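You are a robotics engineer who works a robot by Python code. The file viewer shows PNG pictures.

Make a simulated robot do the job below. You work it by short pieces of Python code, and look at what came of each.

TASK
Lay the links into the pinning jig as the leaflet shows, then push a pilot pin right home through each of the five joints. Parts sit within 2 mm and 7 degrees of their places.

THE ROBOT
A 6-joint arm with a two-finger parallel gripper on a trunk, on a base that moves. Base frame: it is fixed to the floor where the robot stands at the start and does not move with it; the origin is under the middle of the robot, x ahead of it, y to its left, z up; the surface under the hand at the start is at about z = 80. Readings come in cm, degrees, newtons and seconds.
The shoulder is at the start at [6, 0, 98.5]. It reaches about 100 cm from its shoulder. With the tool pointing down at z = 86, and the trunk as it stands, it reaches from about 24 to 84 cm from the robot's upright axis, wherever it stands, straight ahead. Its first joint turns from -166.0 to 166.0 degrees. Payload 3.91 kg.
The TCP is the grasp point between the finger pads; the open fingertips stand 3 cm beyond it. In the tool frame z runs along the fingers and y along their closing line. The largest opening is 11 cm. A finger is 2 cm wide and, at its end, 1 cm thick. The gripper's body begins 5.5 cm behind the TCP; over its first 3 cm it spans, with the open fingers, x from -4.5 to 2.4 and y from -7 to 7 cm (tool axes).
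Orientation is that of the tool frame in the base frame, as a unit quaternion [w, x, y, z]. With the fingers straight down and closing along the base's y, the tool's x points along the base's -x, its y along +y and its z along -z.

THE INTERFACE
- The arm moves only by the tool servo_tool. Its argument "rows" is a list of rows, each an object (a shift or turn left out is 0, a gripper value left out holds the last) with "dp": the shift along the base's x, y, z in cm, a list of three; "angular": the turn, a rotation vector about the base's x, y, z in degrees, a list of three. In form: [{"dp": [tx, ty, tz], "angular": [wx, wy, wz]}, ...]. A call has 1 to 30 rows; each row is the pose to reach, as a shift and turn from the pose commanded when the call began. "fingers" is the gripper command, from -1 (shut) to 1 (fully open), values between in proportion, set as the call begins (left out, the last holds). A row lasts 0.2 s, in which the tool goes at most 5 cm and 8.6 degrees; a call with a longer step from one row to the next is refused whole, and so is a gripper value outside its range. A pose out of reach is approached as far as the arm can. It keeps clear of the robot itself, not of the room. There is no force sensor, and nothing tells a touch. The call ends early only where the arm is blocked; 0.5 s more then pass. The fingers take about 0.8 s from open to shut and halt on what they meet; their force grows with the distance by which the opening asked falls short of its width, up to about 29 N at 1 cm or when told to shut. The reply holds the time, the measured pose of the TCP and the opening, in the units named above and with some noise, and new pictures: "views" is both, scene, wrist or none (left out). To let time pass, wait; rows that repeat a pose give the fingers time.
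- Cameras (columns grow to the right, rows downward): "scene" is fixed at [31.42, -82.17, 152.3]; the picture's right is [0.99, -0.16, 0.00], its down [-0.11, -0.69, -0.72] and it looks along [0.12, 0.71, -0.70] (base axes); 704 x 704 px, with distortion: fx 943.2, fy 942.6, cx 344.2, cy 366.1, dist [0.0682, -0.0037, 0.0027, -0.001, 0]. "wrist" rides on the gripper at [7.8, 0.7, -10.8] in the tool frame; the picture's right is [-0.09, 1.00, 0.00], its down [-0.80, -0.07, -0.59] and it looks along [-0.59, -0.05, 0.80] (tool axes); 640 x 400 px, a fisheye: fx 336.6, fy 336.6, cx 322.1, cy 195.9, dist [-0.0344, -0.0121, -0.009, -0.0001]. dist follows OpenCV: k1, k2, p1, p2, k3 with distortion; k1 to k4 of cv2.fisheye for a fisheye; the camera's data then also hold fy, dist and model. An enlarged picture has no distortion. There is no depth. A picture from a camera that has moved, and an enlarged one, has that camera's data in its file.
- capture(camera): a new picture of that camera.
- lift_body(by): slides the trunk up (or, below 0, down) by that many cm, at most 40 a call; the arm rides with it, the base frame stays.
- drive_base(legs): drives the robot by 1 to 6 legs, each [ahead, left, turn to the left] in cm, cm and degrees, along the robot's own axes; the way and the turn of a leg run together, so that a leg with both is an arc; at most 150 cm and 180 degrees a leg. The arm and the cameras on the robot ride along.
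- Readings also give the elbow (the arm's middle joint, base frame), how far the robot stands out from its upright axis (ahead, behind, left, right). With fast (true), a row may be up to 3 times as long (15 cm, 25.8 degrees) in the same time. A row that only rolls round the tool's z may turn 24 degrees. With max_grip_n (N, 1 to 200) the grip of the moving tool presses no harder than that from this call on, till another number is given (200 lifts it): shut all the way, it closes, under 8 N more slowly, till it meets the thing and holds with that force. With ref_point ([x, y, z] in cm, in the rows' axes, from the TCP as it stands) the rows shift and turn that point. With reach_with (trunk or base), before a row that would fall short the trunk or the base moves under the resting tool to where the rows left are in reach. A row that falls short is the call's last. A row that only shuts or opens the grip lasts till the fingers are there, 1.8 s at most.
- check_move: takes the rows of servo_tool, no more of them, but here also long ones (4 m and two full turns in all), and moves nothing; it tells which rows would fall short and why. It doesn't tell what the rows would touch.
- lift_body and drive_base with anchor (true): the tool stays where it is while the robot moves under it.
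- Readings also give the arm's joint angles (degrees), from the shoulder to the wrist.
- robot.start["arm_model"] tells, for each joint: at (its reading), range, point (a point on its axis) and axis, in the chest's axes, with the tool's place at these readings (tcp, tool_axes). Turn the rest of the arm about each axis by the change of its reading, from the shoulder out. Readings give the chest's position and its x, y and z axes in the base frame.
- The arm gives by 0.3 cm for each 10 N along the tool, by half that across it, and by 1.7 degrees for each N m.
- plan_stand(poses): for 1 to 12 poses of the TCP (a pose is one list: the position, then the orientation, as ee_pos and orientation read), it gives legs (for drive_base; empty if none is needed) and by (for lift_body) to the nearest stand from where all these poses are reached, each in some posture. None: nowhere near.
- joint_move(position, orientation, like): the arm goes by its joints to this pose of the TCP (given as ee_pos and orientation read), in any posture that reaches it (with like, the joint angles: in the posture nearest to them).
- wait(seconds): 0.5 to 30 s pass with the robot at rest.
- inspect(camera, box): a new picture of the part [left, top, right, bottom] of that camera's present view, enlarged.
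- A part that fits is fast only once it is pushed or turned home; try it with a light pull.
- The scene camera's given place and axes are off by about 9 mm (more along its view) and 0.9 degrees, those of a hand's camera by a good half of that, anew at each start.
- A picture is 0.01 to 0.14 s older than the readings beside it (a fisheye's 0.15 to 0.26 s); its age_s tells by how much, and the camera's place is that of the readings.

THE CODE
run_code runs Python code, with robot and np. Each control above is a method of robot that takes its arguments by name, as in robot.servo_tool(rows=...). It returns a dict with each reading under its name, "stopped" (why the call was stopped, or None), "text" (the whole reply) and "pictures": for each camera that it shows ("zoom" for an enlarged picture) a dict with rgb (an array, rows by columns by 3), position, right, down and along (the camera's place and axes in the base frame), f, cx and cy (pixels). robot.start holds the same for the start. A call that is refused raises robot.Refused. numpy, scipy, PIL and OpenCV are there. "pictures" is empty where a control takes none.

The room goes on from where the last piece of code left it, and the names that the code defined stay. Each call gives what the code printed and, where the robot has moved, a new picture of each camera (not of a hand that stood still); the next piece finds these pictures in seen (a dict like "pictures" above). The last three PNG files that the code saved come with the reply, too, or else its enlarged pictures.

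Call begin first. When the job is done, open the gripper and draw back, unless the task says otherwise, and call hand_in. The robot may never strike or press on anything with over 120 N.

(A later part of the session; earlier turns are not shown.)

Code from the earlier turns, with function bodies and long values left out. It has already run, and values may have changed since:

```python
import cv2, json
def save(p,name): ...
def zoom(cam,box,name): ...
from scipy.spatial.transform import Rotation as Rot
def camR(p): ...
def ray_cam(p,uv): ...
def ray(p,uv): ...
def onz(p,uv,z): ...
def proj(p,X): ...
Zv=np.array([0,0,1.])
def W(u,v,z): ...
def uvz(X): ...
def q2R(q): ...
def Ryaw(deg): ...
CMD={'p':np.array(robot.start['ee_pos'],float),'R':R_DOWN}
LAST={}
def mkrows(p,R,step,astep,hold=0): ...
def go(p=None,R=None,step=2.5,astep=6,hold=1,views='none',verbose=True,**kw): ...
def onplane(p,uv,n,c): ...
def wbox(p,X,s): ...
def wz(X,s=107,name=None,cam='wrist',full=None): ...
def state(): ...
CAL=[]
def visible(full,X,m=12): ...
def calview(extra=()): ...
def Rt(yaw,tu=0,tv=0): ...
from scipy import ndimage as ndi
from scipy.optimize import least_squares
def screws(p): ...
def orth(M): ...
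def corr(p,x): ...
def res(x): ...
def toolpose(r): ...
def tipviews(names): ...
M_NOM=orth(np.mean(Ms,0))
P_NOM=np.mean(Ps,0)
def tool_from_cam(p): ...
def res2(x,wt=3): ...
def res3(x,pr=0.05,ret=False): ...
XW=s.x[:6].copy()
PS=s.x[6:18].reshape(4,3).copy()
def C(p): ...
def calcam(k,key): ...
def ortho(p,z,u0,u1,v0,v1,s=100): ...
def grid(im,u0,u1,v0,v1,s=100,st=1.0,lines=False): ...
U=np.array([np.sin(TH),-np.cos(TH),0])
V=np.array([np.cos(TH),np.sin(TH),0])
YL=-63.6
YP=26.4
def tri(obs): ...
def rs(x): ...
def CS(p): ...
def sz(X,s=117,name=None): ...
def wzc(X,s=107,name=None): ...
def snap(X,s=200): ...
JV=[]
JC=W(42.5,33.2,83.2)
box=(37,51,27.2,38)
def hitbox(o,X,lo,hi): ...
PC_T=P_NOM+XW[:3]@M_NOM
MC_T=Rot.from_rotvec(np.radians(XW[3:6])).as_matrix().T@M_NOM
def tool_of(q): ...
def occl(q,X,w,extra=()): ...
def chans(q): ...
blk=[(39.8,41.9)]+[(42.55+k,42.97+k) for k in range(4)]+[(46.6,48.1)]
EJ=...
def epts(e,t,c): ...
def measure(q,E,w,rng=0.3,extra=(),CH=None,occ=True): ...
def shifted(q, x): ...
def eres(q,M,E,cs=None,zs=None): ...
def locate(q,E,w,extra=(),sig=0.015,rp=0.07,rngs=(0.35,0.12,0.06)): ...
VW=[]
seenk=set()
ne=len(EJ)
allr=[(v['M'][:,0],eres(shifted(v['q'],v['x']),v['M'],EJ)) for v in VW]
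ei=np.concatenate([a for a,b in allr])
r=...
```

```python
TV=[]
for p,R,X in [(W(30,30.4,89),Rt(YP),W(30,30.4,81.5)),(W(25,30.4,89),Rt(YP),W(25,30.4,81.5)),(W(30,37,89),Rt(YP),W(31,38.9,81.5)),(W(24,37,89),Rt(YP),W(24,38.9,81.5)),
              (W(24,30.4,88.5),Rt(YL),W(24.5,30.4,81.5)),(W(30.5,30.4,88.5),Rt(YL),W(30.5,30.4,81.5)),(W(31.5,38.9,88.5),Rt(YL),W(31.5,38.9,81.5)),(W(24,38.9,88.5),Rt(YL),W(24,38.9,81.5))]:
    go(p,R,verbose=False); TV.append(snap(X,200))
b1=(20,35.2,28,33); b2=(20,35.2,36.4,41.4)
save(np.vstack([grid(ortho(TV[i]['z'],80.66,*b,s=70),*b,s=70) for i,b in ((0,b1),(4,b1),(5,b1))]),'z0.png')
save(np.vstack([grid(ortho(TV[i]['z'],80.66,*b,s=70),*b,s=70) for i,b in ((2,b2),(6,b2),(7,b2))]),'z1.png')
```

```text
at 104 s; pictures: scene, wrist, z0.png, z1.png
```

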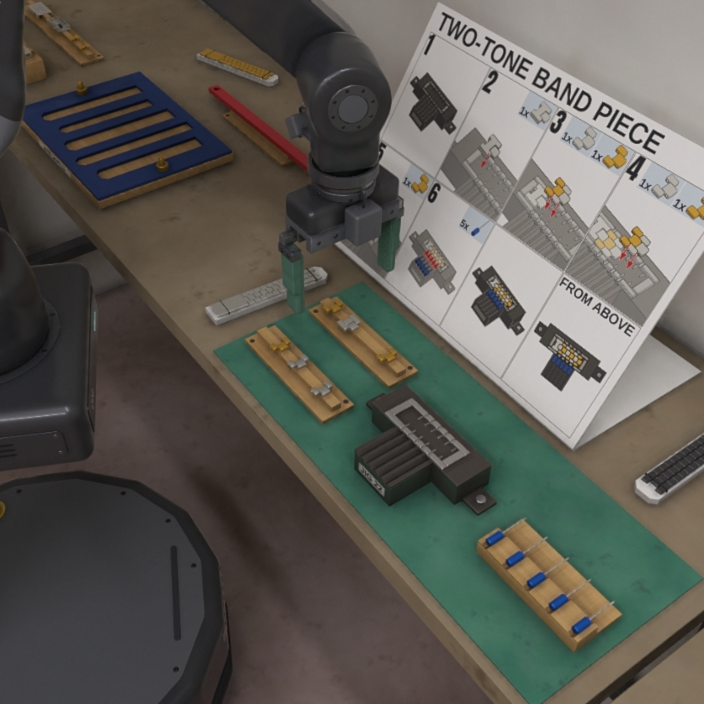

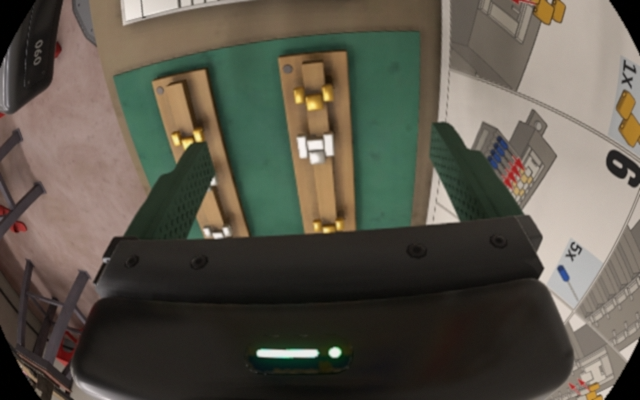

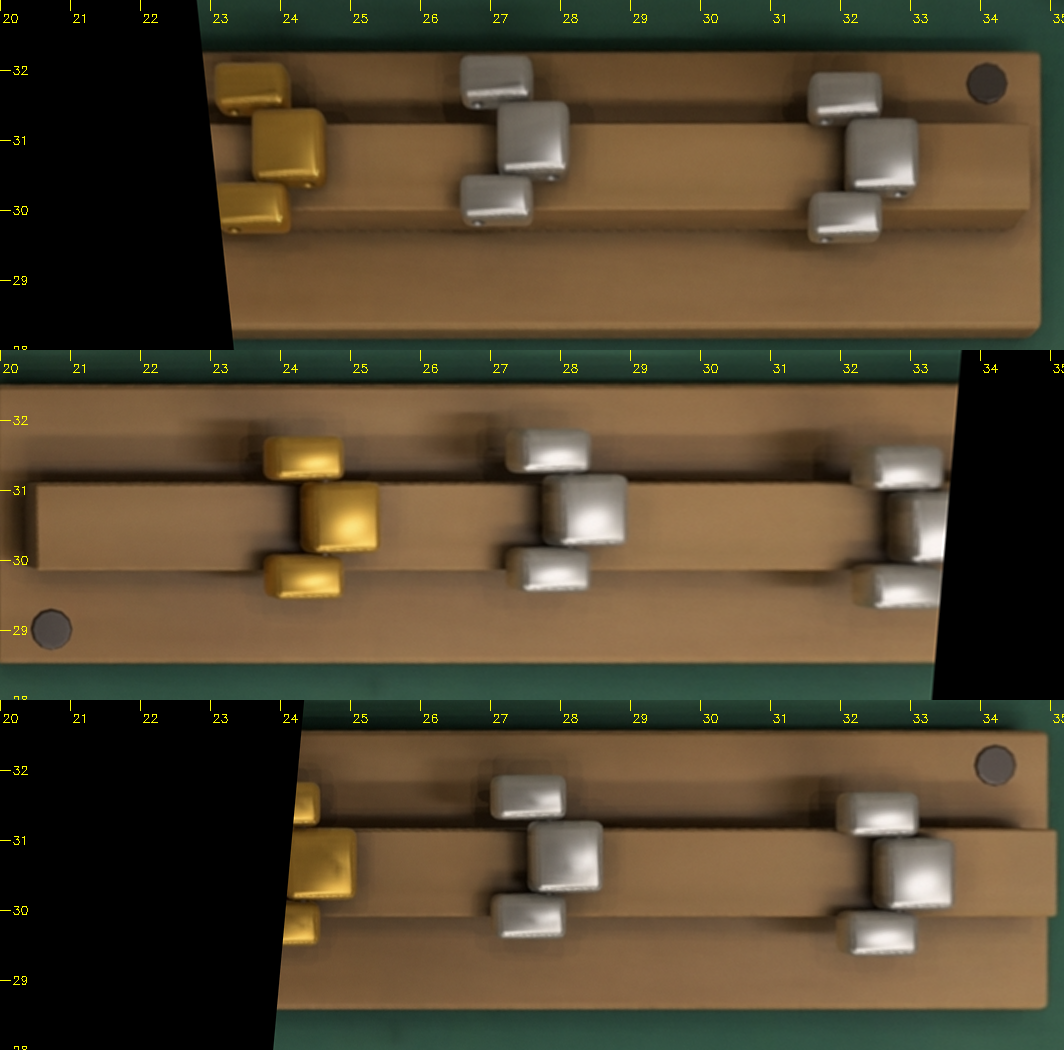

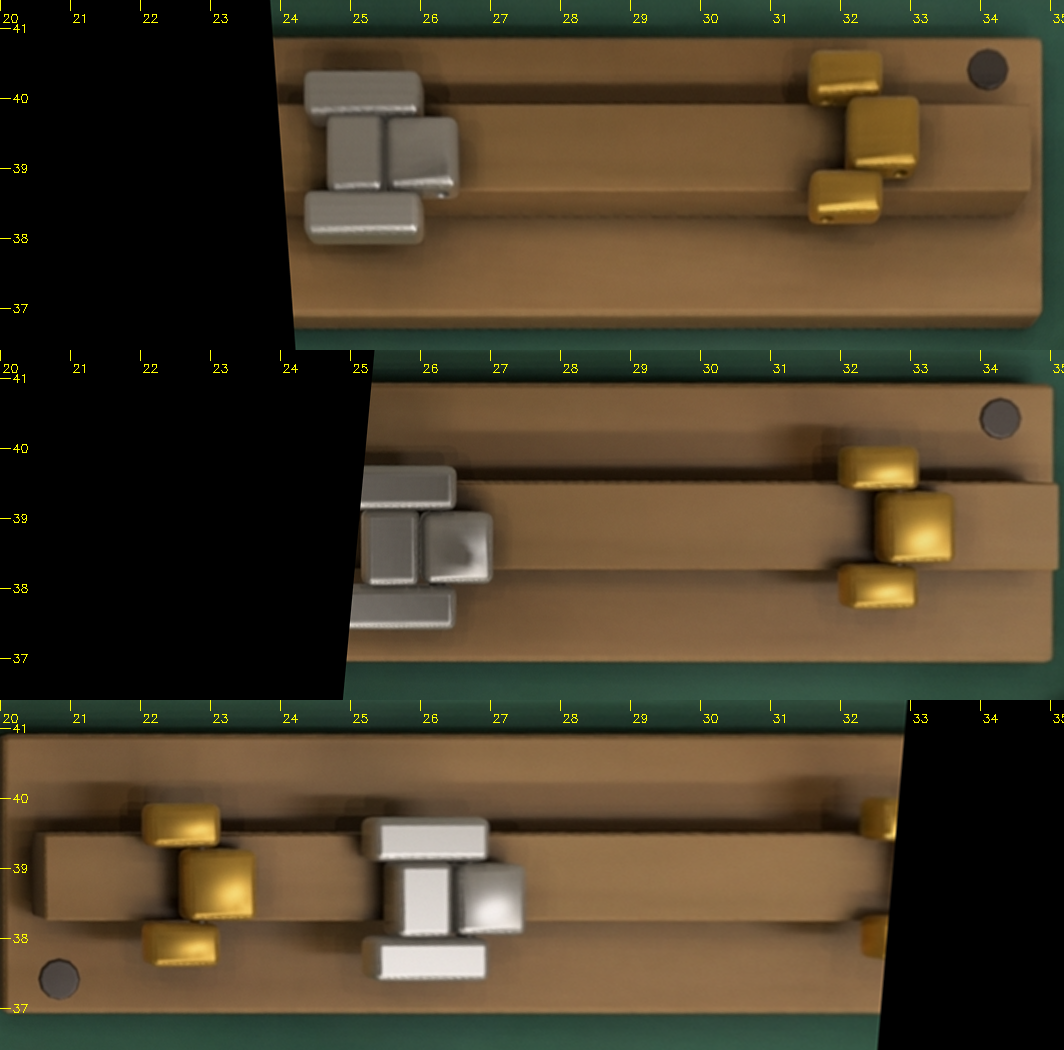

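```python
def tray_edges(q):
    o=uvz(q['position']); E=[]
    for vc in (30.433,38.928):
        for sg in (-1,1):
            c=vc+sg*TR['hw']
            if (o[1]-c)*sg<-0.3: E.append(dict(n='t',ax='u',c=c,z=TR['z'],iv=[(20.5,34.6)],ch='G',pol=sg))
        for sg in (-1,1):
            c=27.528+sg*TR['hl']
            if (o[0]-c)*sg<-0.3: E.append(dict(n='te',ax='v',c=c,z=TR['z'],iv=[(vc-1.8,vc-1.1),(vc+1.1,vc+1.8)],ch='G',pol=sg))
    return E
TR=dict(hw=2.0,hl=7.42,z=80.62)
def scr_obs(q):
    o=[]
    for s in screws(q):
        X=onz(q,[s[:2]],80.68)[0]; d=np.linalg.norm(PS-X,axis=1)
        if d.min()<0.45 and s[2]>150: o.append((int(d.argmin()),np.array(s[:2])))
    return o
def loc_tray(q,w,extra=(),sig=0.015,rp=0.07):
    CH=chans(q); x=np.zeros(6); E=tray_edges(q); so=scr_obs(q)
    for rng in (0.35,0.1):
        M=measure(shifted(q,x),E,w,rng,extra,CH)
        def f(x):
            qq=shifted(q,x); r=eres(qq,M,E)/sig; r=np.sign(r)*np.sqrt(2*np.log1p(r*r/2))
            rp_=[(onz(qq,[uv],PS[i,2])[0]-PS[i])[:2]/0.008 for i,uv in so]
            return np.concatenate([r*0.5,x[:3]/0.1,x[3:]/rp]+rp_)
        if rng>0.3:
            r0=eres(q,M,E); ax=np.array([e['ax']=='u' for e in E])[M[:,0].astype(int)]; x[1]=-np.median(r0[ax])
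        s=least_squares(f,x); x=s.x
    r=eres(shifted(q,x),M,E); sd=np.sqrt(np.diag(np.linalg.inv(s.jac.T@s.jac)))
    return shifted(q,x),x,M,r,sd,E,so
for j in TV:
    q,x,M,r,sd,E,so=loc_tray(j['z'],j['w']); j['q']=q
    print(uvz(j['cmd']),x,'ee',uvz(j['ee']-j['pc']),sd[:3],[i for i,_ in so],[(E[i]['n'],round(E[i]['c'],1),int((M[:,0]==i).sum()),round(float(np.median(r[M[:,0]==i])),3)) for i in np.unique(M[:,0].astype(int))])
```

```text
[30.  30.4 89. ] [ 0.132  0.118  0.026 -0.001 -0.035  0.064] ee [0.127 0.161 0.029] [0.025 0.043 0.086] [1] [('t', 32.4, 28, 0.011), ('te', 34.9, 4, 0.087), ('te', 34.9, 2, 0.077)]
[25.  30.4 89. ] [ 0.121  0.026  0.013  0.016  0.013 -0.047] ee [0.139 0.097 0.114] [0.01  0.014 0.03 ] [0, 2] [('t', 32.4, 29, 0.013), ('te', 20.1, 4, -0.086), ('te', 20.1, 2, -0.092)]
[30. 37. 89.] [ 0.116  0.008  0.028 -0.002 -0.048  0.061] ee [ 0.123  0.138 -0.002] [0.013 0.014 0.026] [3] [('t', 32.4, 11, 0.001), ('te', 34.9, 1, 0.094), ('t', 40.9, 26, 0.008), ('te', 34.9, 4, 0.089)]
[24. 37. 89.] [-0.034 -0.051 -0.011 -0.012  0.017 -0.046] ee [-0.025  0.091  0.008] [0.011 0.011 0.024] [2] [('t', 32.4, 16, 0.003), ('t', 40.9, 27, 0.002), ('te', 20.1, 4, -0.088)]
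[24.  30.4 88.5] [ 0.149 -0.1   -0.14  -0.003  0.004  0.001] ee [ 0.082 -0.027 -0.071] [0.012 0.007 0.035] [0] [('t', 28.4, 29, -0.004), ('t', 32.4, 29, 0.003)]
[30.5 30.4 88.5] [ 0.09  -0.146 -0.097 -0.006 -0.009  0.043] ee [ 0.1   -0.063  0.025] [0.025 0.007 0.037] [1] [('t', 28.4, 26, -0.001), ('t', 32.4, 25, 0.012), ('te', 34.9, 4, 0.087)]
[31.5 38.9 88.5] [-0.038 -0.006 -0.005 -0.052 -0.014  0.069] ee [ 0.001  0.025 -0.01 ] [0.015 0.008 0.023] [3, 1] [('te', 34.9, 1, 0.089), ('t', 36.9, 23, -0.011), ('t', 40.9, 23, 0.022), ('te', 34.9, 4, 0.09)]
[24.  38.9 88.5] [ 0.043 -0.011 -0.173  0.002  0.008  0.021] ee [ 0.123 -0.076  0.025] [0.012 0.007 0.035] [2] [('t', 36.9, 29, -0.005), ('t', 40.9, 29, 0.003)]
at 104 s; pictures: none, as the robot has not moved
```

```python
TR['hl']=7.505
for j in TV:
    q,x,M,r,sd,E,so=loc_tray(j['z'],j['w']); j.update(q=q,x=x,M=M,E=E,so=so)
def f(x):
    hw,hl,z=x[:3]; o=[]
    for i,j in enumerate(TV):
        xi=x[3+6*i:9+6*i]; qq=shifted(j['z'],xi); E=j['E']
        cs=np.array([e['c']+e['pol']*((hw-TR['hw']) if e['n']=='t' else (hl-TR['hl'])) for e in E])
        r=eres(qq,j['M'],E,cs,np.full(len(E),z))/0.008; o.append(np.sign(r)*np.sqrt(2*np.log1p(r*r/2))*0.35)
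        o+=[(onz(qq,[uv],PS[k,2])[0]-PS[k])[:2]/0.005 for k,uv in j['so']]
        o+=[xi[:3]/0.08,(xi[:3]-uvz(j['ee']-j['pc']))/0.08,xi[3:]/0.06]
    return np.concatenate(o)
s=least_squares(f,np.r_[TR['hw'],TR['hl'],TR['z'],np.concatenate([j['x'] for j in TV])]); print(s.x[:3],np.sqrt(np.diag(np.linalg.inv(s.jac.T@s.jac)))[:3])
TR.update(hw=s.x[0],hl=s.x[1],z=s.x[2])
for j in TV:
    q,x,M,r,sd,E,so=loc_tray(j['z'],j['w']); j.update(q=q,x=x,M=M,E=E,so=so); print(x,'ee',uvz(j['ee']-j['pc']),np.median(np.abs(r)).round(4),uvz(q['position']))
box=(21.3,27.5,37.2,40.6)
save(np.vstack([grid(ortho(TV[i]['q'],81.9,*box,s=160),*box,s=160,st=0.5) for i in (3,7)]),'z0.png')
a=sz(W(24.3,38.9,81.7),60,'z1.png')
save(grid(ortho(a,81.9,*box,s=160),*box,s=160,st=0.5),'z2.png')
```

```text
[ 2.019  7.508 80.626] [0.003 0.006 0.011]
[ 0.124  0.11   0.069  0.005 -0.016  0.013] ee [0.127 0.161 0.029] 0.0032 [ 29.136  22.632 100.338]
[ 0.118  0.038  0.017 -0.006 -0.026 -0.009] ee [0.139 0.097 0.114] 0.0041 [ 24.11   22.652 100.347]
[ 0.121  0.029  0.016 -0.    -0.02   0.019] ee [ 0.123  0.138 -0.002] 0.0021 [ 29.127  29.244 100.525]
[-0.035 -0.04  -0.006  0.003 -0.     0.004] ee [-0.025  0.091  0.008] 0.0019 [ 23.06   29.139 100.502]
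[ 0.115 -0.091  0.005 -0.005 -0.003 -0.027] ee [ 0.082 -0.027 -0.071] 0.0017 [16.173 31.307 99.883]
[ 0.015 -0.144  0.033 -0.008 -0.001  0.02 ] ee [ 0.1   -0.063  0.025] 0.0017 [22.898 31.275 99.962]
[-0.049 -0.009  0.021 -0.024  0.005  0.088] ee [ 0.001  0.025 -0.01 ] 0.0029 [ 23.888  39.937 100.04 ]
[ 0.007 -0.    -0.027 -0.     0.    -0.006] ee [ 0.123 -0.076  0.025] 0.0012 [15.992 39.949 99.872]
at 104 s; pictures: z0.png, z1.png, z2.png
```

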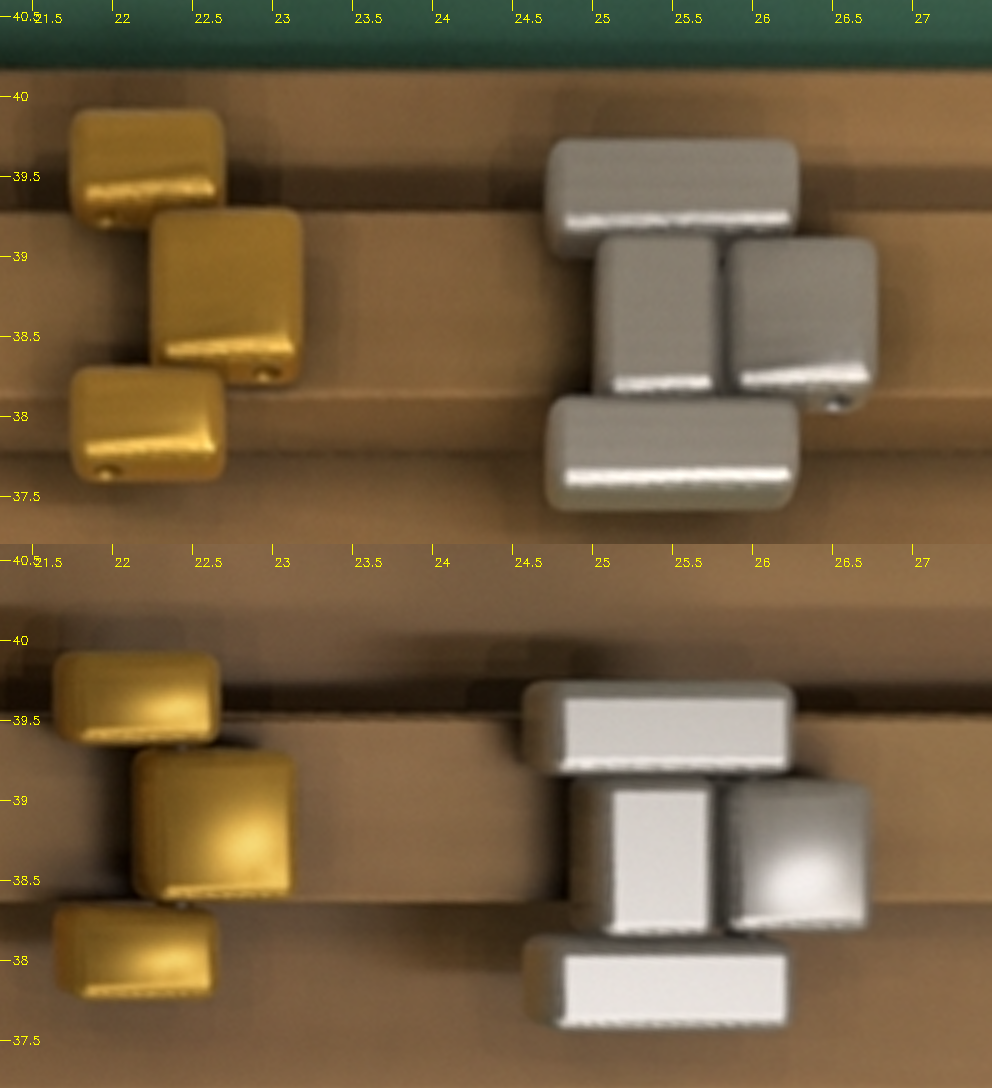

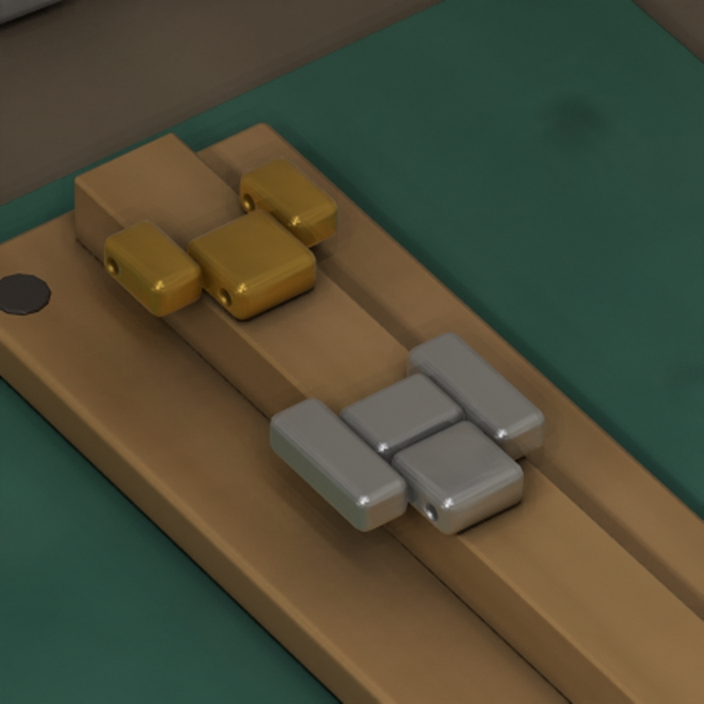

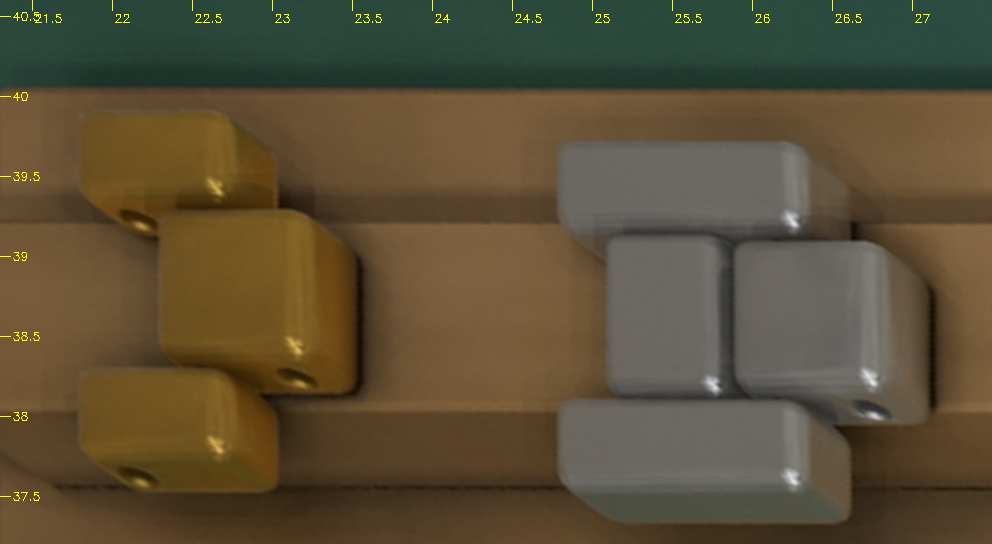

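```python
def fw(w): return float(np.clip(w/5.5-1,-1,1))
def tip_of(q):
    p,R=tool_of(q); return uvz(p+R.apply([0,0,3])),R
def cmd_tip(): return uvz(CMD['p']+CMD['R'].apply([0,0,3]))
def go_tip(t,R=None,**kw):
    R=CMD['R'] if R is None else R
    return go(W(*t)-R.apply([0,0,3]),R,**kw)
def snapb(box):
    r=state(); raw=robot.inspect(camera='wrist',box=box)['pictures']['zoom']
    return C(raw),r
def see_tray(extra=()):
    near=cmd_tip()[1]<34.5
    q0,r=snapb([260,0,540,240] if near else [100,0,380,240])
    q,x,M,res_,sd,E,so=loc_tray(q0,r['width'],extra)
    t,R=tip_of(q); LAST.update(q=q,t=t,R=R,w=r['width'],sd=sd,n=len(M),res=np.median(np.abs(res_)),x=x,q0=q0); return t,R
def see_jig(extra=(),E=None,box=None):
    yl=abs((CMD['R']*Rt(YL).inv()).as_rotvec(degrees=True)[2])<30
    q0,r=snapb(box or ([160,10,400,240] if yl else [180,20,460,240]))
    q,x,M,res_,sd=locate(q0,E or EJ,r['width'],extra)
    t,R=tip_of(q); LAST.update(q=q,t=t,R=R,w=r['width'],sd=sd,n=len(M),res=np.median(np.abs(res_)),x=x,q0=q0,M=M); return t,R
def report(tag=''):
    print(tag,'tip',LAST['t'],'cmd',cmd_tip(),'ang',uvz((LAST['R']*CMD['R'].inv()).as_rotvec(degrees=True)).round(2),'n',LAST['n'],'res %.3f'%LAST['res'],'sd',LAST['sd'][:3],'x',LAST['x'][:3],'w',LAST['w'])
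def servo(target,see,tol=(0.03,0.03,0.03),n=6,gain=0.85,maxc=0.5):
    target=np.array(target,float)
    for i in range(n):
        t,R=see(); e=target-t; report('  ')
        if np.all(np.abs(e)<=tol): return True
        if np.abs(e).max()>maxc or LAST['n']<15 or LAST['res']>0.02: raise RuntimeError('locator doubtful')
        if i==n-1: break
        go_tip(cmd_tip()+gain*e,verbose=False)
    return False
def rect(u0,u1,v0,v1,z): return np.array([W(u0,v0,z),W(u1,v0,z),W(u1,v1,z),W(u0,v1,z)])
def link_rects(a,vc,end=False):
    L=1.57 if end else 0.96
    return [(a,a+L,vc-1.085,vc-0.515),(a,a+L,vc+0.515,vc+1.085),(a+L-0.46,a+L+0.49,vc-0.475,vc+0.475)]
def oview(q,z,box,s=160,rects=(),st=0.5,col=(255,0,0)):
    im=ortho(q,z,*box,s=s).copy()
    for r in rects:
        pts=[((u-box[0])*s,(box[3]-v)*s) for u,v in ((r[0],r[2]),(r[1],r[2]),(r[1],r[3]),(r[0],r[3]))]
        cv2.polylines(im,[np.round(np.array(pts)*16).astype(np.int32)],True,col,1,cv2.LINE_AA,4)
    return grid(im,*box,s=s,st=st)
LK={'end':(24.72,38.655),'gA':(21.74,38.84),'gB':(31.58,38.85),'gC':(23.55,30.53),'sA':(26.9,30.6),'sB':(31.5,30.4)}
rs_=lambda *ks:[r for k in ks for r in link_rects(*LK[k],k=='end')]
save(np.vstack([oview(TV[4]['q'],81.9,(23,29,29,32),rects=rs_('gC','sA')),oview(TV[1]['q'],81.9,(23,29,29,32),rects=rs_('gC','sA'))]),'z0.png')
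save(np.vstack([np.hstack([oview(TV[5]['q'],81.9,(30.8,33.8,29,32),rects=rs_('sB')),oview(TV[6]['q'],81.9,(30.8,33.8,37.3,40.3),rects=rs_('gB'))]),np.hstack([oview(TV[0]['q'],81.9,(30.8,33.8,29,32),rects=rs_('sB')),oview(TV[2]['q'],81.9,(30.8,33.8,37.3,40.3),rects=rs_('gB'))])]),'z1.png')
a,vc=LK['end']
go_tip((a+1.1,vc,84),Rt(YL),fingers=fw(3.2),hold=4)
go_tip((a+1.1,vc,82.6),step=0.7)
servo((a+1.1,vc,82.6),see_tray,tol=(0.05,0.04,0.06))
save(LAST['q'],'z2.png')
```

```text
t=104.7 uvz [25.679 38.709 86.86 ] err [-0.141  0.054 -0.14 ] aerr [-0.06   0.097  0.1  ] w 3.16 stop None
t=105.9 uvz [25.693 38.713 85.57 ] err [-0.127  0.058 -0.03 ] aerr [-0.06   0.097  0.1  ] w 3.16 stop None
   tip [25.64  38.691 82.481] cmd [25.82  38.655 82.6  ] ang [-0.17  0.08  0.06] n 57 res 0.002 sd [0.008 0.006 0.017] x [-0.036  0.007  0.023] w 3.16
   tip [25.826 38.538 82.649] cmd [25.973 38.624 82.701] ang [-0.19  0.04  0.06] n 62 res 0.002 sd [0.008 0.006 0.017] x [-0.024 -0.058  0.023] w 3.16
   tip [25.915 38.694 82.528] cmd [25.968 38.724 82.66 ] ang [-0.23  0.05  0.06] n 60 res 0.002 sd [0.008 0.006 0.017] x [-0.06   0.025  0.054] w 3.16
   tip [25.756 38.679 82.62 ] cmd [25.887 38.69  82.721] ang [-0.18  0.01  0.08] n 59 res 0.003 sd [0.008 0.006 0.017] x [-0.03   0.033  0.161] w 3.16
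   tip [25.819 38.61  82.67 ] cmd [25.941 38.67  82.704] ang [-0.17 -0.04  0.09] n 61 res 0.003 sd [0.008 0.006 0.017] x [-0.067 -0.002  0.083] w 3.16
   tip [25.8   38.597 82.611] cmd [25.942 38.709 82.644] ang [-0.18 -0.04  0.09] n 60 res 0.003 sd [0.008 0.006 0.017] x [-0.058 -0.004  0.074] w 3.16
at 112 s; pictures: scene, wrist, z0.png, z1.png, z2.png
```

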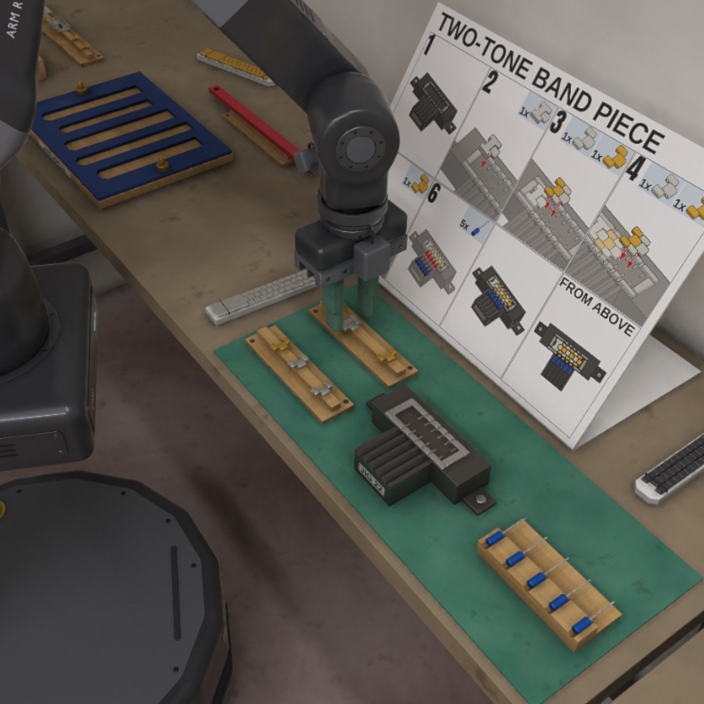

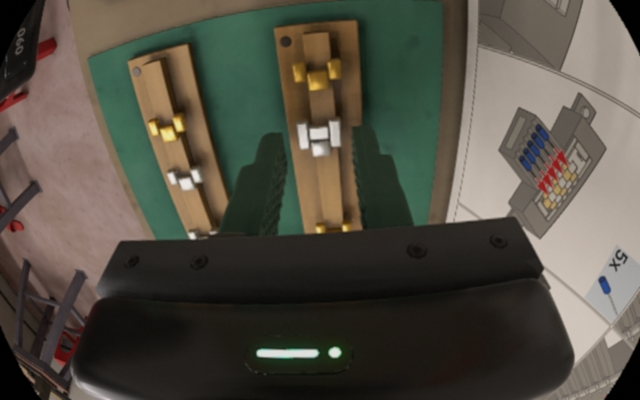

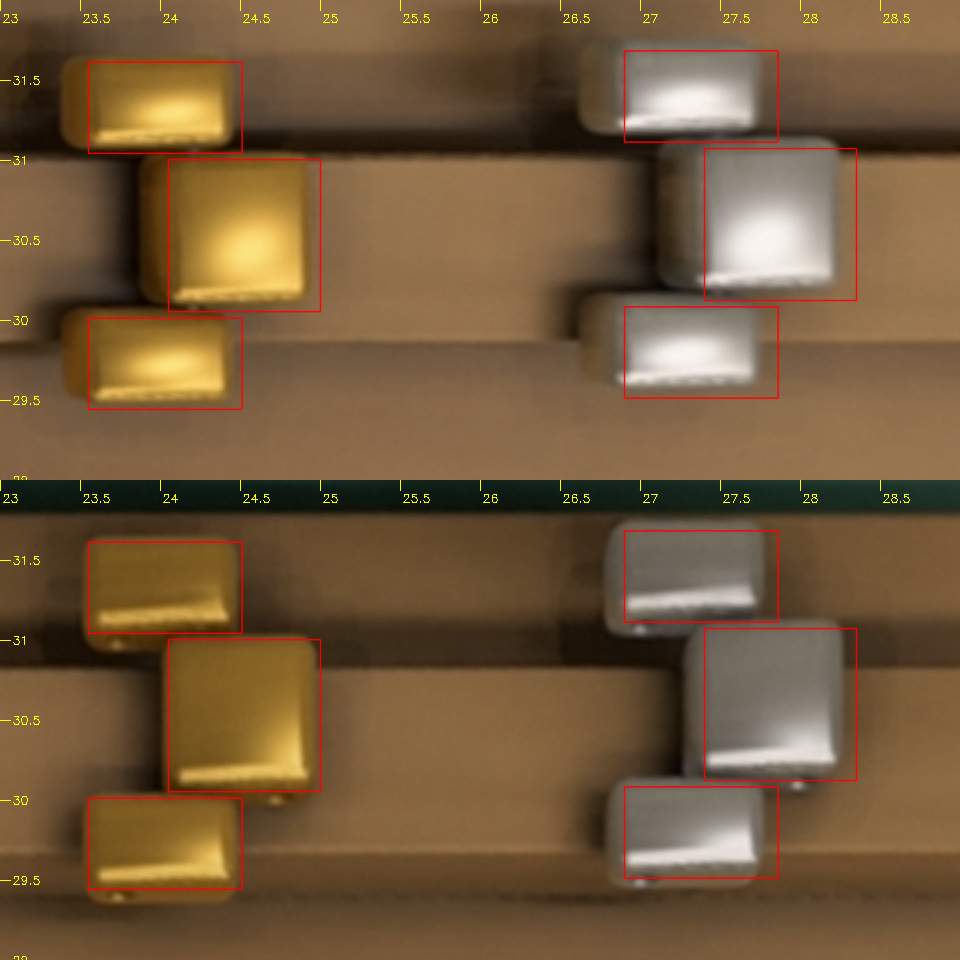

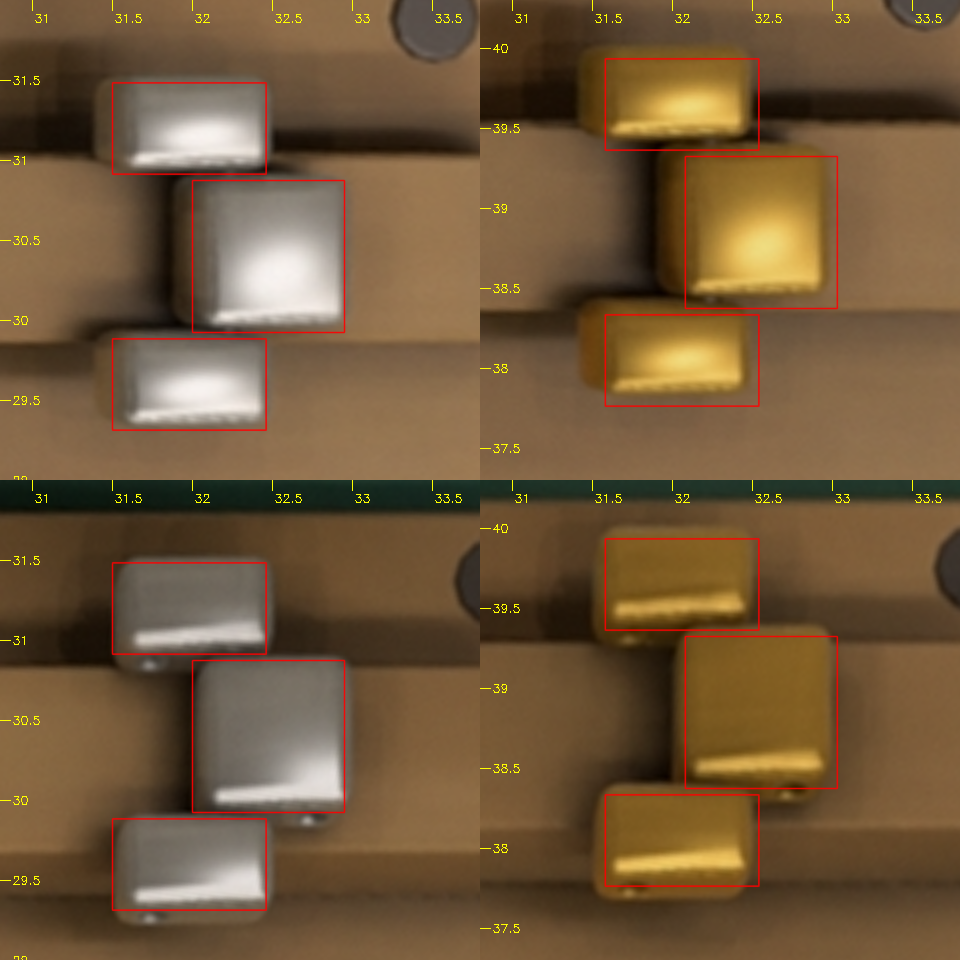

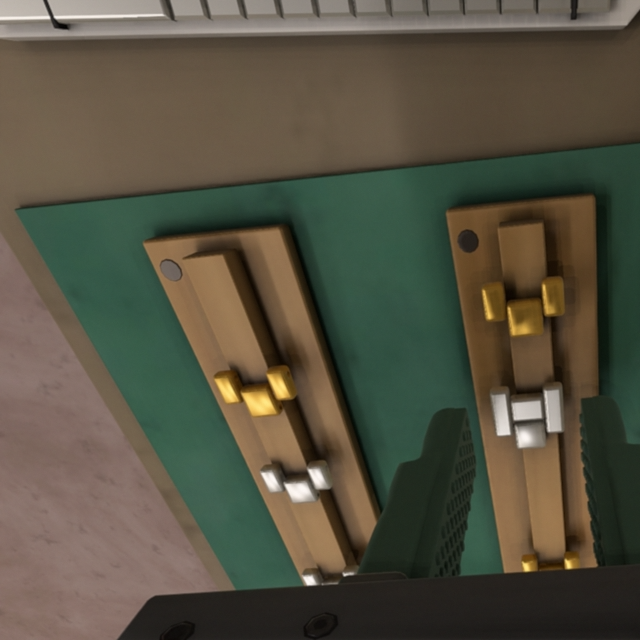

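```python
LK.update(gC=(23.52,30.585),sA=(26.81,30.675),sB=(31.55,30.44),gB=(31.53,38.935))
c0=cmd_tip()+[0,0,0.3]
def tst(c,**kw):
    go_tip(c,verbose=False,**kw); t,R=see_tray()
    print((c-c0).round(3),'true',(t-c0).round(3),'err',(t-c).round(3),uvz((R*CMD['R'].inv()).as_rotvec(degrees=True)).round(2),LAST['r']['joint angles'])
for i in range(3): tst(c0)
print('long hold')
for i in range(3): tst(c0,hold=8)
print('u steps')
for i in range(1,9): tst(c0+[0.025*i,0,0])
print('z steps')
for i in range(1,9): tst(c0+[0.2,0,-0.025*i])
print('repeat approach')
for i in range(4):
    go_tip(c0+[0,0,1],verbose=False); tst(c0,step=0.25)
```

```text
[0. 0. 0.] true [-0.091 -0.038 -0.105] err [-0.091 -0.038 -0.105] [-0.25  0.03  0.04] [-0.7, 34.3, 0.0, 104.6, -0.1, 41.1, 64.4]
[0. 0. 0.] true [-0.091 -0.041 -0.105] err [-0.091 -0.041 -0.105] [-0.25  0.03  0.04] [-0.7, 34.3, 0.0, 104.6, -0.1, 41.1, 64.4]
[0. 0. 0.] true [-0.092 -0.04  -0.105] err [-0.092 -0.04  -0.105] [-0.25  0.03  0.04] [-0.7, 34.3, 0.0, 104.6, -0.1, 41.1, 64.4]
long hold
[0. 0. 0.] true [-0.092 -0.041 -0.107] err [-0.092 -0.041 -0.107] [-0.25  0.03  0.04] [-0.7, 34.3, 0.0, 104.6, -0.1, 41.1, 64.4]
[0. 0. 0.] true [-0.093 -0.041 -0.106] err [-0.093 -0.041 -0.106] [-0.25  0.03  0.04] [-0.7, 34.3, 0.0, 104.6, -0.1, 41.1, 64.4]
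[0. 0. 0.] true [-0.091 -0.041 -0.107] err [-0.091 -0.041 -0.107] [-0.25  0.03  0.04] [-0.7, 34.3, 0.0, 104.6, -0.1, 41.1, 64.4]
u steps
[0.025 0.    0.   ] true [-0.092 -0.041 -0.107] err [-0.117 -0.041 -0.107] [-0.25  0.03  0.04] [-0.7, 34.3, 0.0, 104.6, -0.1, 41.1, 64.4]
[0.05 0.   0.  ] true [-0.091 -0.04  -0.106] err [-0.141 -0.04  -0.106] [-0.25  0.03  0.04] [-0.7, 34.3, 0.0, 104.6, -0.1, 41.1, 64.4]
[0.075 0.    0.   ] true [-0.092 -0.04  -0.106] err [-0.167 -0.04  -0.106] [-0.25  0.03  0.04] [-0.7, 34.3, 0.0, 104.6, -0.1, 41.1, 64.4]
[0.1 0.  0. ] true [-0.061  0.028 -0.036] err [-0.161  0.028 -0.036] [-0.12 -0.06  0.1 ] [-0.7, 34.3, 0.0, 104.5, -0.1, 41.2, 64.4]
[0.125 0.    0.   ] true [-0.061  0.029 -0.035] err [-0.186  0.029 -0.035] [-0.12 -0.06  0.1 ] [-0.7, 34.3, 0.0, 104.5, -0.1, 41.2, 64.4]
[0.15 0.   0.  ] true [ 0.006 -0.04  -0.11 ] err [-0.144 -0.04  -0.11 ] [-0.2  -0.01  0.09] [-0.6, 34.4, 0.0, 104.5, -0.1, 41.1, 64.3]
[0.175 0.    0.   ] true [ 0.007 -0.038 -0.108] err [-0.168 -0.038 -0.108] [-0.2  -0.01  0.09] [-0.6, 34.4, 0.0, 104.5, -0.1, 41.1, 64.3]
[0.2 0.  0. ] true [ 0.054  0.028 -0.152] err [-0.146  0.028 -0.152] [-0.12  0.    0.05] [-0.6, 34.5, 0.0, 104.4, -0.1, 41.1, 64.3]
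z steps
[ 0.2    0.    -0.025] true [ 0.035  0.016 -0.108] err [-0.165  0.016 -0.083] [-0.12  0.    0.05] [-0.6, 34.4, 0.0, 104.4, -0.1, 41.2, 64.3]
[ 0.2   0.   -0.05] true [ 0.036  0.017 -0.108] err [-0.164  0.017 -0.058] [-0.12  0.    0.05] [-0.6, 34.4, 0.0, 104.4, -0.1, 41.2, 64.3]
[ 0.2    0.    -0.075] true [ 0.079  0.088 -0.174] err [-0.121  0.088 -0.099] [-0.14  0.06  0.06] [-0.6, 34.6, 0.0, 104.3, -0.1, 41.1, 64.3]
[ 0.2  0.  -0.1] true [-0.001 -0.002 -0.128] err [-0.201 -0.002 -0.028] [-0.15 -0.06  0.09] [-0.6, 34.4, 0.0, 104.5, -0.1, 41.1, 64.3]
[ 0.2    0.    -0.125] true [-0.001 -0.002 -0.13 ] err [-0.201 -0.002 -0.005] [-0.15 -0.06  0.09] [-0.6, 34.4, 0.0, 104.5, -0.1, 41.1, 64.3]
[ 0.2   0.   -0.15] true [ 0.045  0.066 -0.181] err [-0.155  0.066 -0.031] [-0.1   0.    0.07] [-0.6, 34.6, 0.0, 104.4, -0.1, 41.1, 64.3]
[ 0.2    0.    -0.175] true [ 0.032  0.054 -0.239] err [-0.168  0.054 -0.064] [-0.1   0.06  0.04] [-0.6, 34.6, 0.0, 104.4, -0.1, 41.0, 64.3]
[ 0.2  0.  -0.2] true [ 0.031  0.054 -0.239] err [-0.169  0.054 -0.039] [-0.1   0.06  0.04] [-0.6, 34.6, 0.0, 104.4, -0.1, 41.0, 64.3]
repeat approach
[0. 0. 0.] true [-0.224  0.073 -0.029] err [-0.224  0.073 -0.029] [-0.22  0.05  0.08] [-1.0, 34.2, 0.0, 104.6, -0.1, 41.2, 64.7]
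[0. 0. 0.] true [-0.048  0.009  0.025] err [-0.048  0.009  0.025] [-0.13 -0.01  0.1 ] [-0.7, 34.2, 0.0, 104.5, -0.1, 41.3, 64.4]
[0. 0. 0.] true [-0.178  0.073 -0.05 ] err [-0.178  0.073 -0.05 ] [-0.15  0.06  0.07] [-0.9, 34.3, 0.0, 104.5, -0.1, 41.2, 64.6]
[0. 0. 0.] true [-0.08  -0.016  0.051] err [-0.08  -0.016  0.051] [-0.08 -0.04  0.11] [-0.7, 34.1, 0.0, 104.6, -0.1, 41.3, 64.4]
at 148 s; pictures: scene, wrist, 370_zoom.png, 374_zoom.png, 378_zoom.png
```

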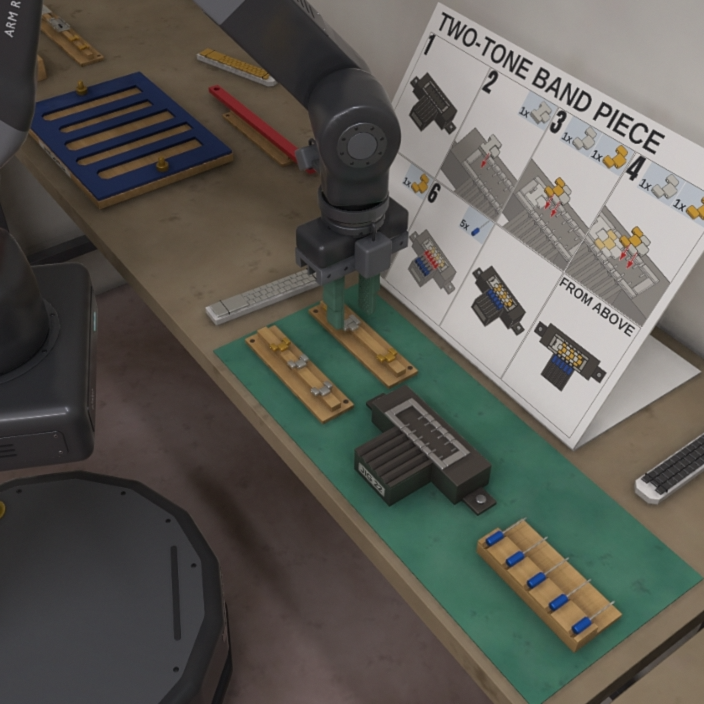

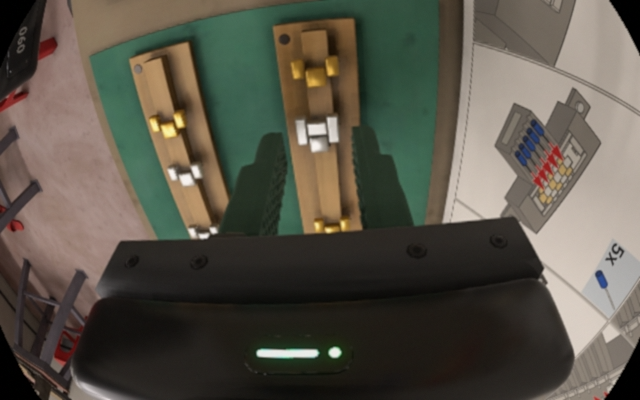

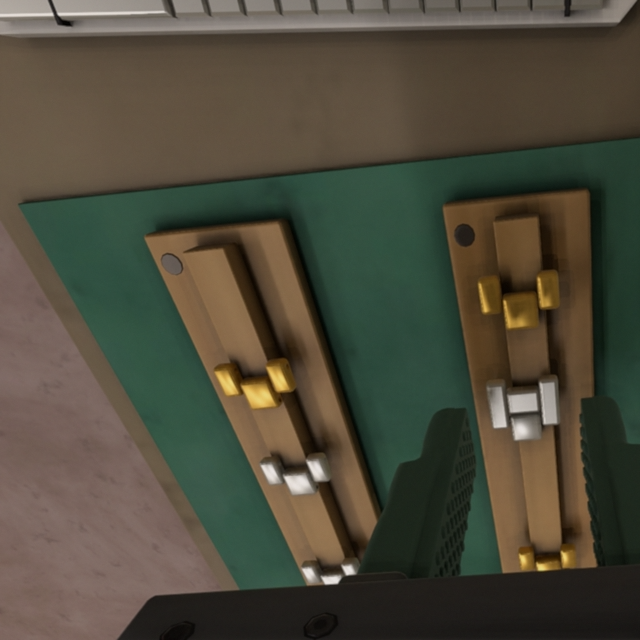

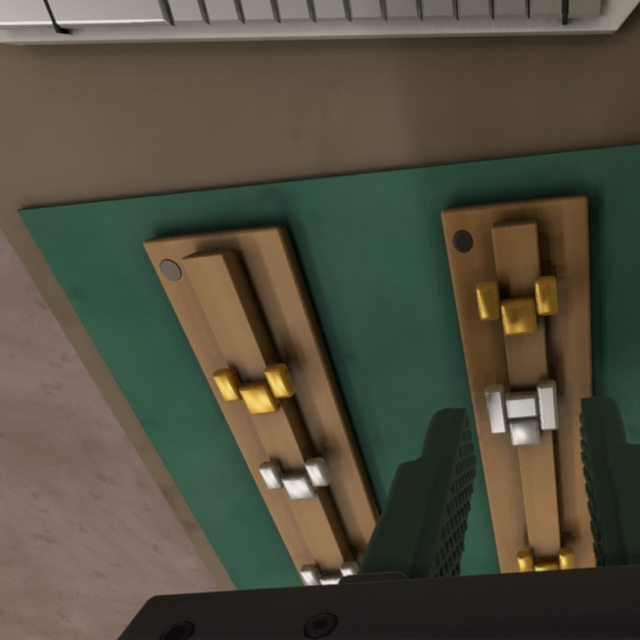

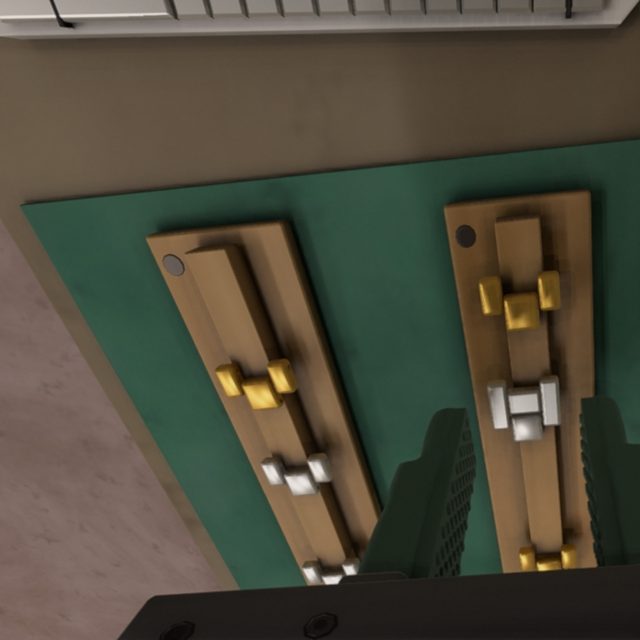

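```python
for w in (2.7,3.4,2.7,3.4):
    tst(c0,fingers=fw(w),hold=0); print(LAST['w'],LAST['r']['clock'])
for w in (2.7,3.2):
    r=robot.servo_tool(rows=[{}],fingers=fw(w)); t,R=see_tray(); print(t-c0,r['width'],r['clock'])
tst(c0,max_grip_n=10,hold=0)
```

```text
[0. 0. 0.] true [-0.122 -0.057  0.019] err [-0.122 -0.057  0.019] [-0.27  0.04  0.08] [-0.8, 34.2, 0.0, 104.6, -0.1, 41.4, 64.4]
2.67 149.2
[0. 0. 0.] true [-0.097 -0.006  0.003] err [-0.097 -0.006  0.003] [-0.32  0.17  0.05] [-0.8, 34.2, 0.0, 104.4, -0.1, 41.5, 64.4]
3.39 150.4
[0. 0. 0.] true [-0.122 -0.006  0.077] err [-0.122 -0.006  0.077] [-0.05 -0.09  0.11] [-0.8, 34.1, 0.0, 104.6, -0.1, 41.3, 64.5]
2.66 151.7
[0. 0. 0.] true [-0.139 -0.013  0.023] err [-0.139 -0.013  0.023] [-0.1  -0.06  0.12] [-0.8, 34.2, 0.0, 104.6, -0.1, 41.2, 64.5]
3.4 153.0
[-0.155 -0.025  0.065] 2.68 153.5
[-0.044 -0.025  0.024] 3.17 154.8
[0. 0. 0.] true [-0.043 -0.022  0.023] err [-0.043 -0.022  0.023] [-0.28  0.05  0.07] [-0.7, 34.2, 0.0, 104.5, -0.1, 41.4, 64.4]
at 156 s; pictures: scene, wrist, 394_zoom.png, 397_zoom.png, 400_zoom.png
```

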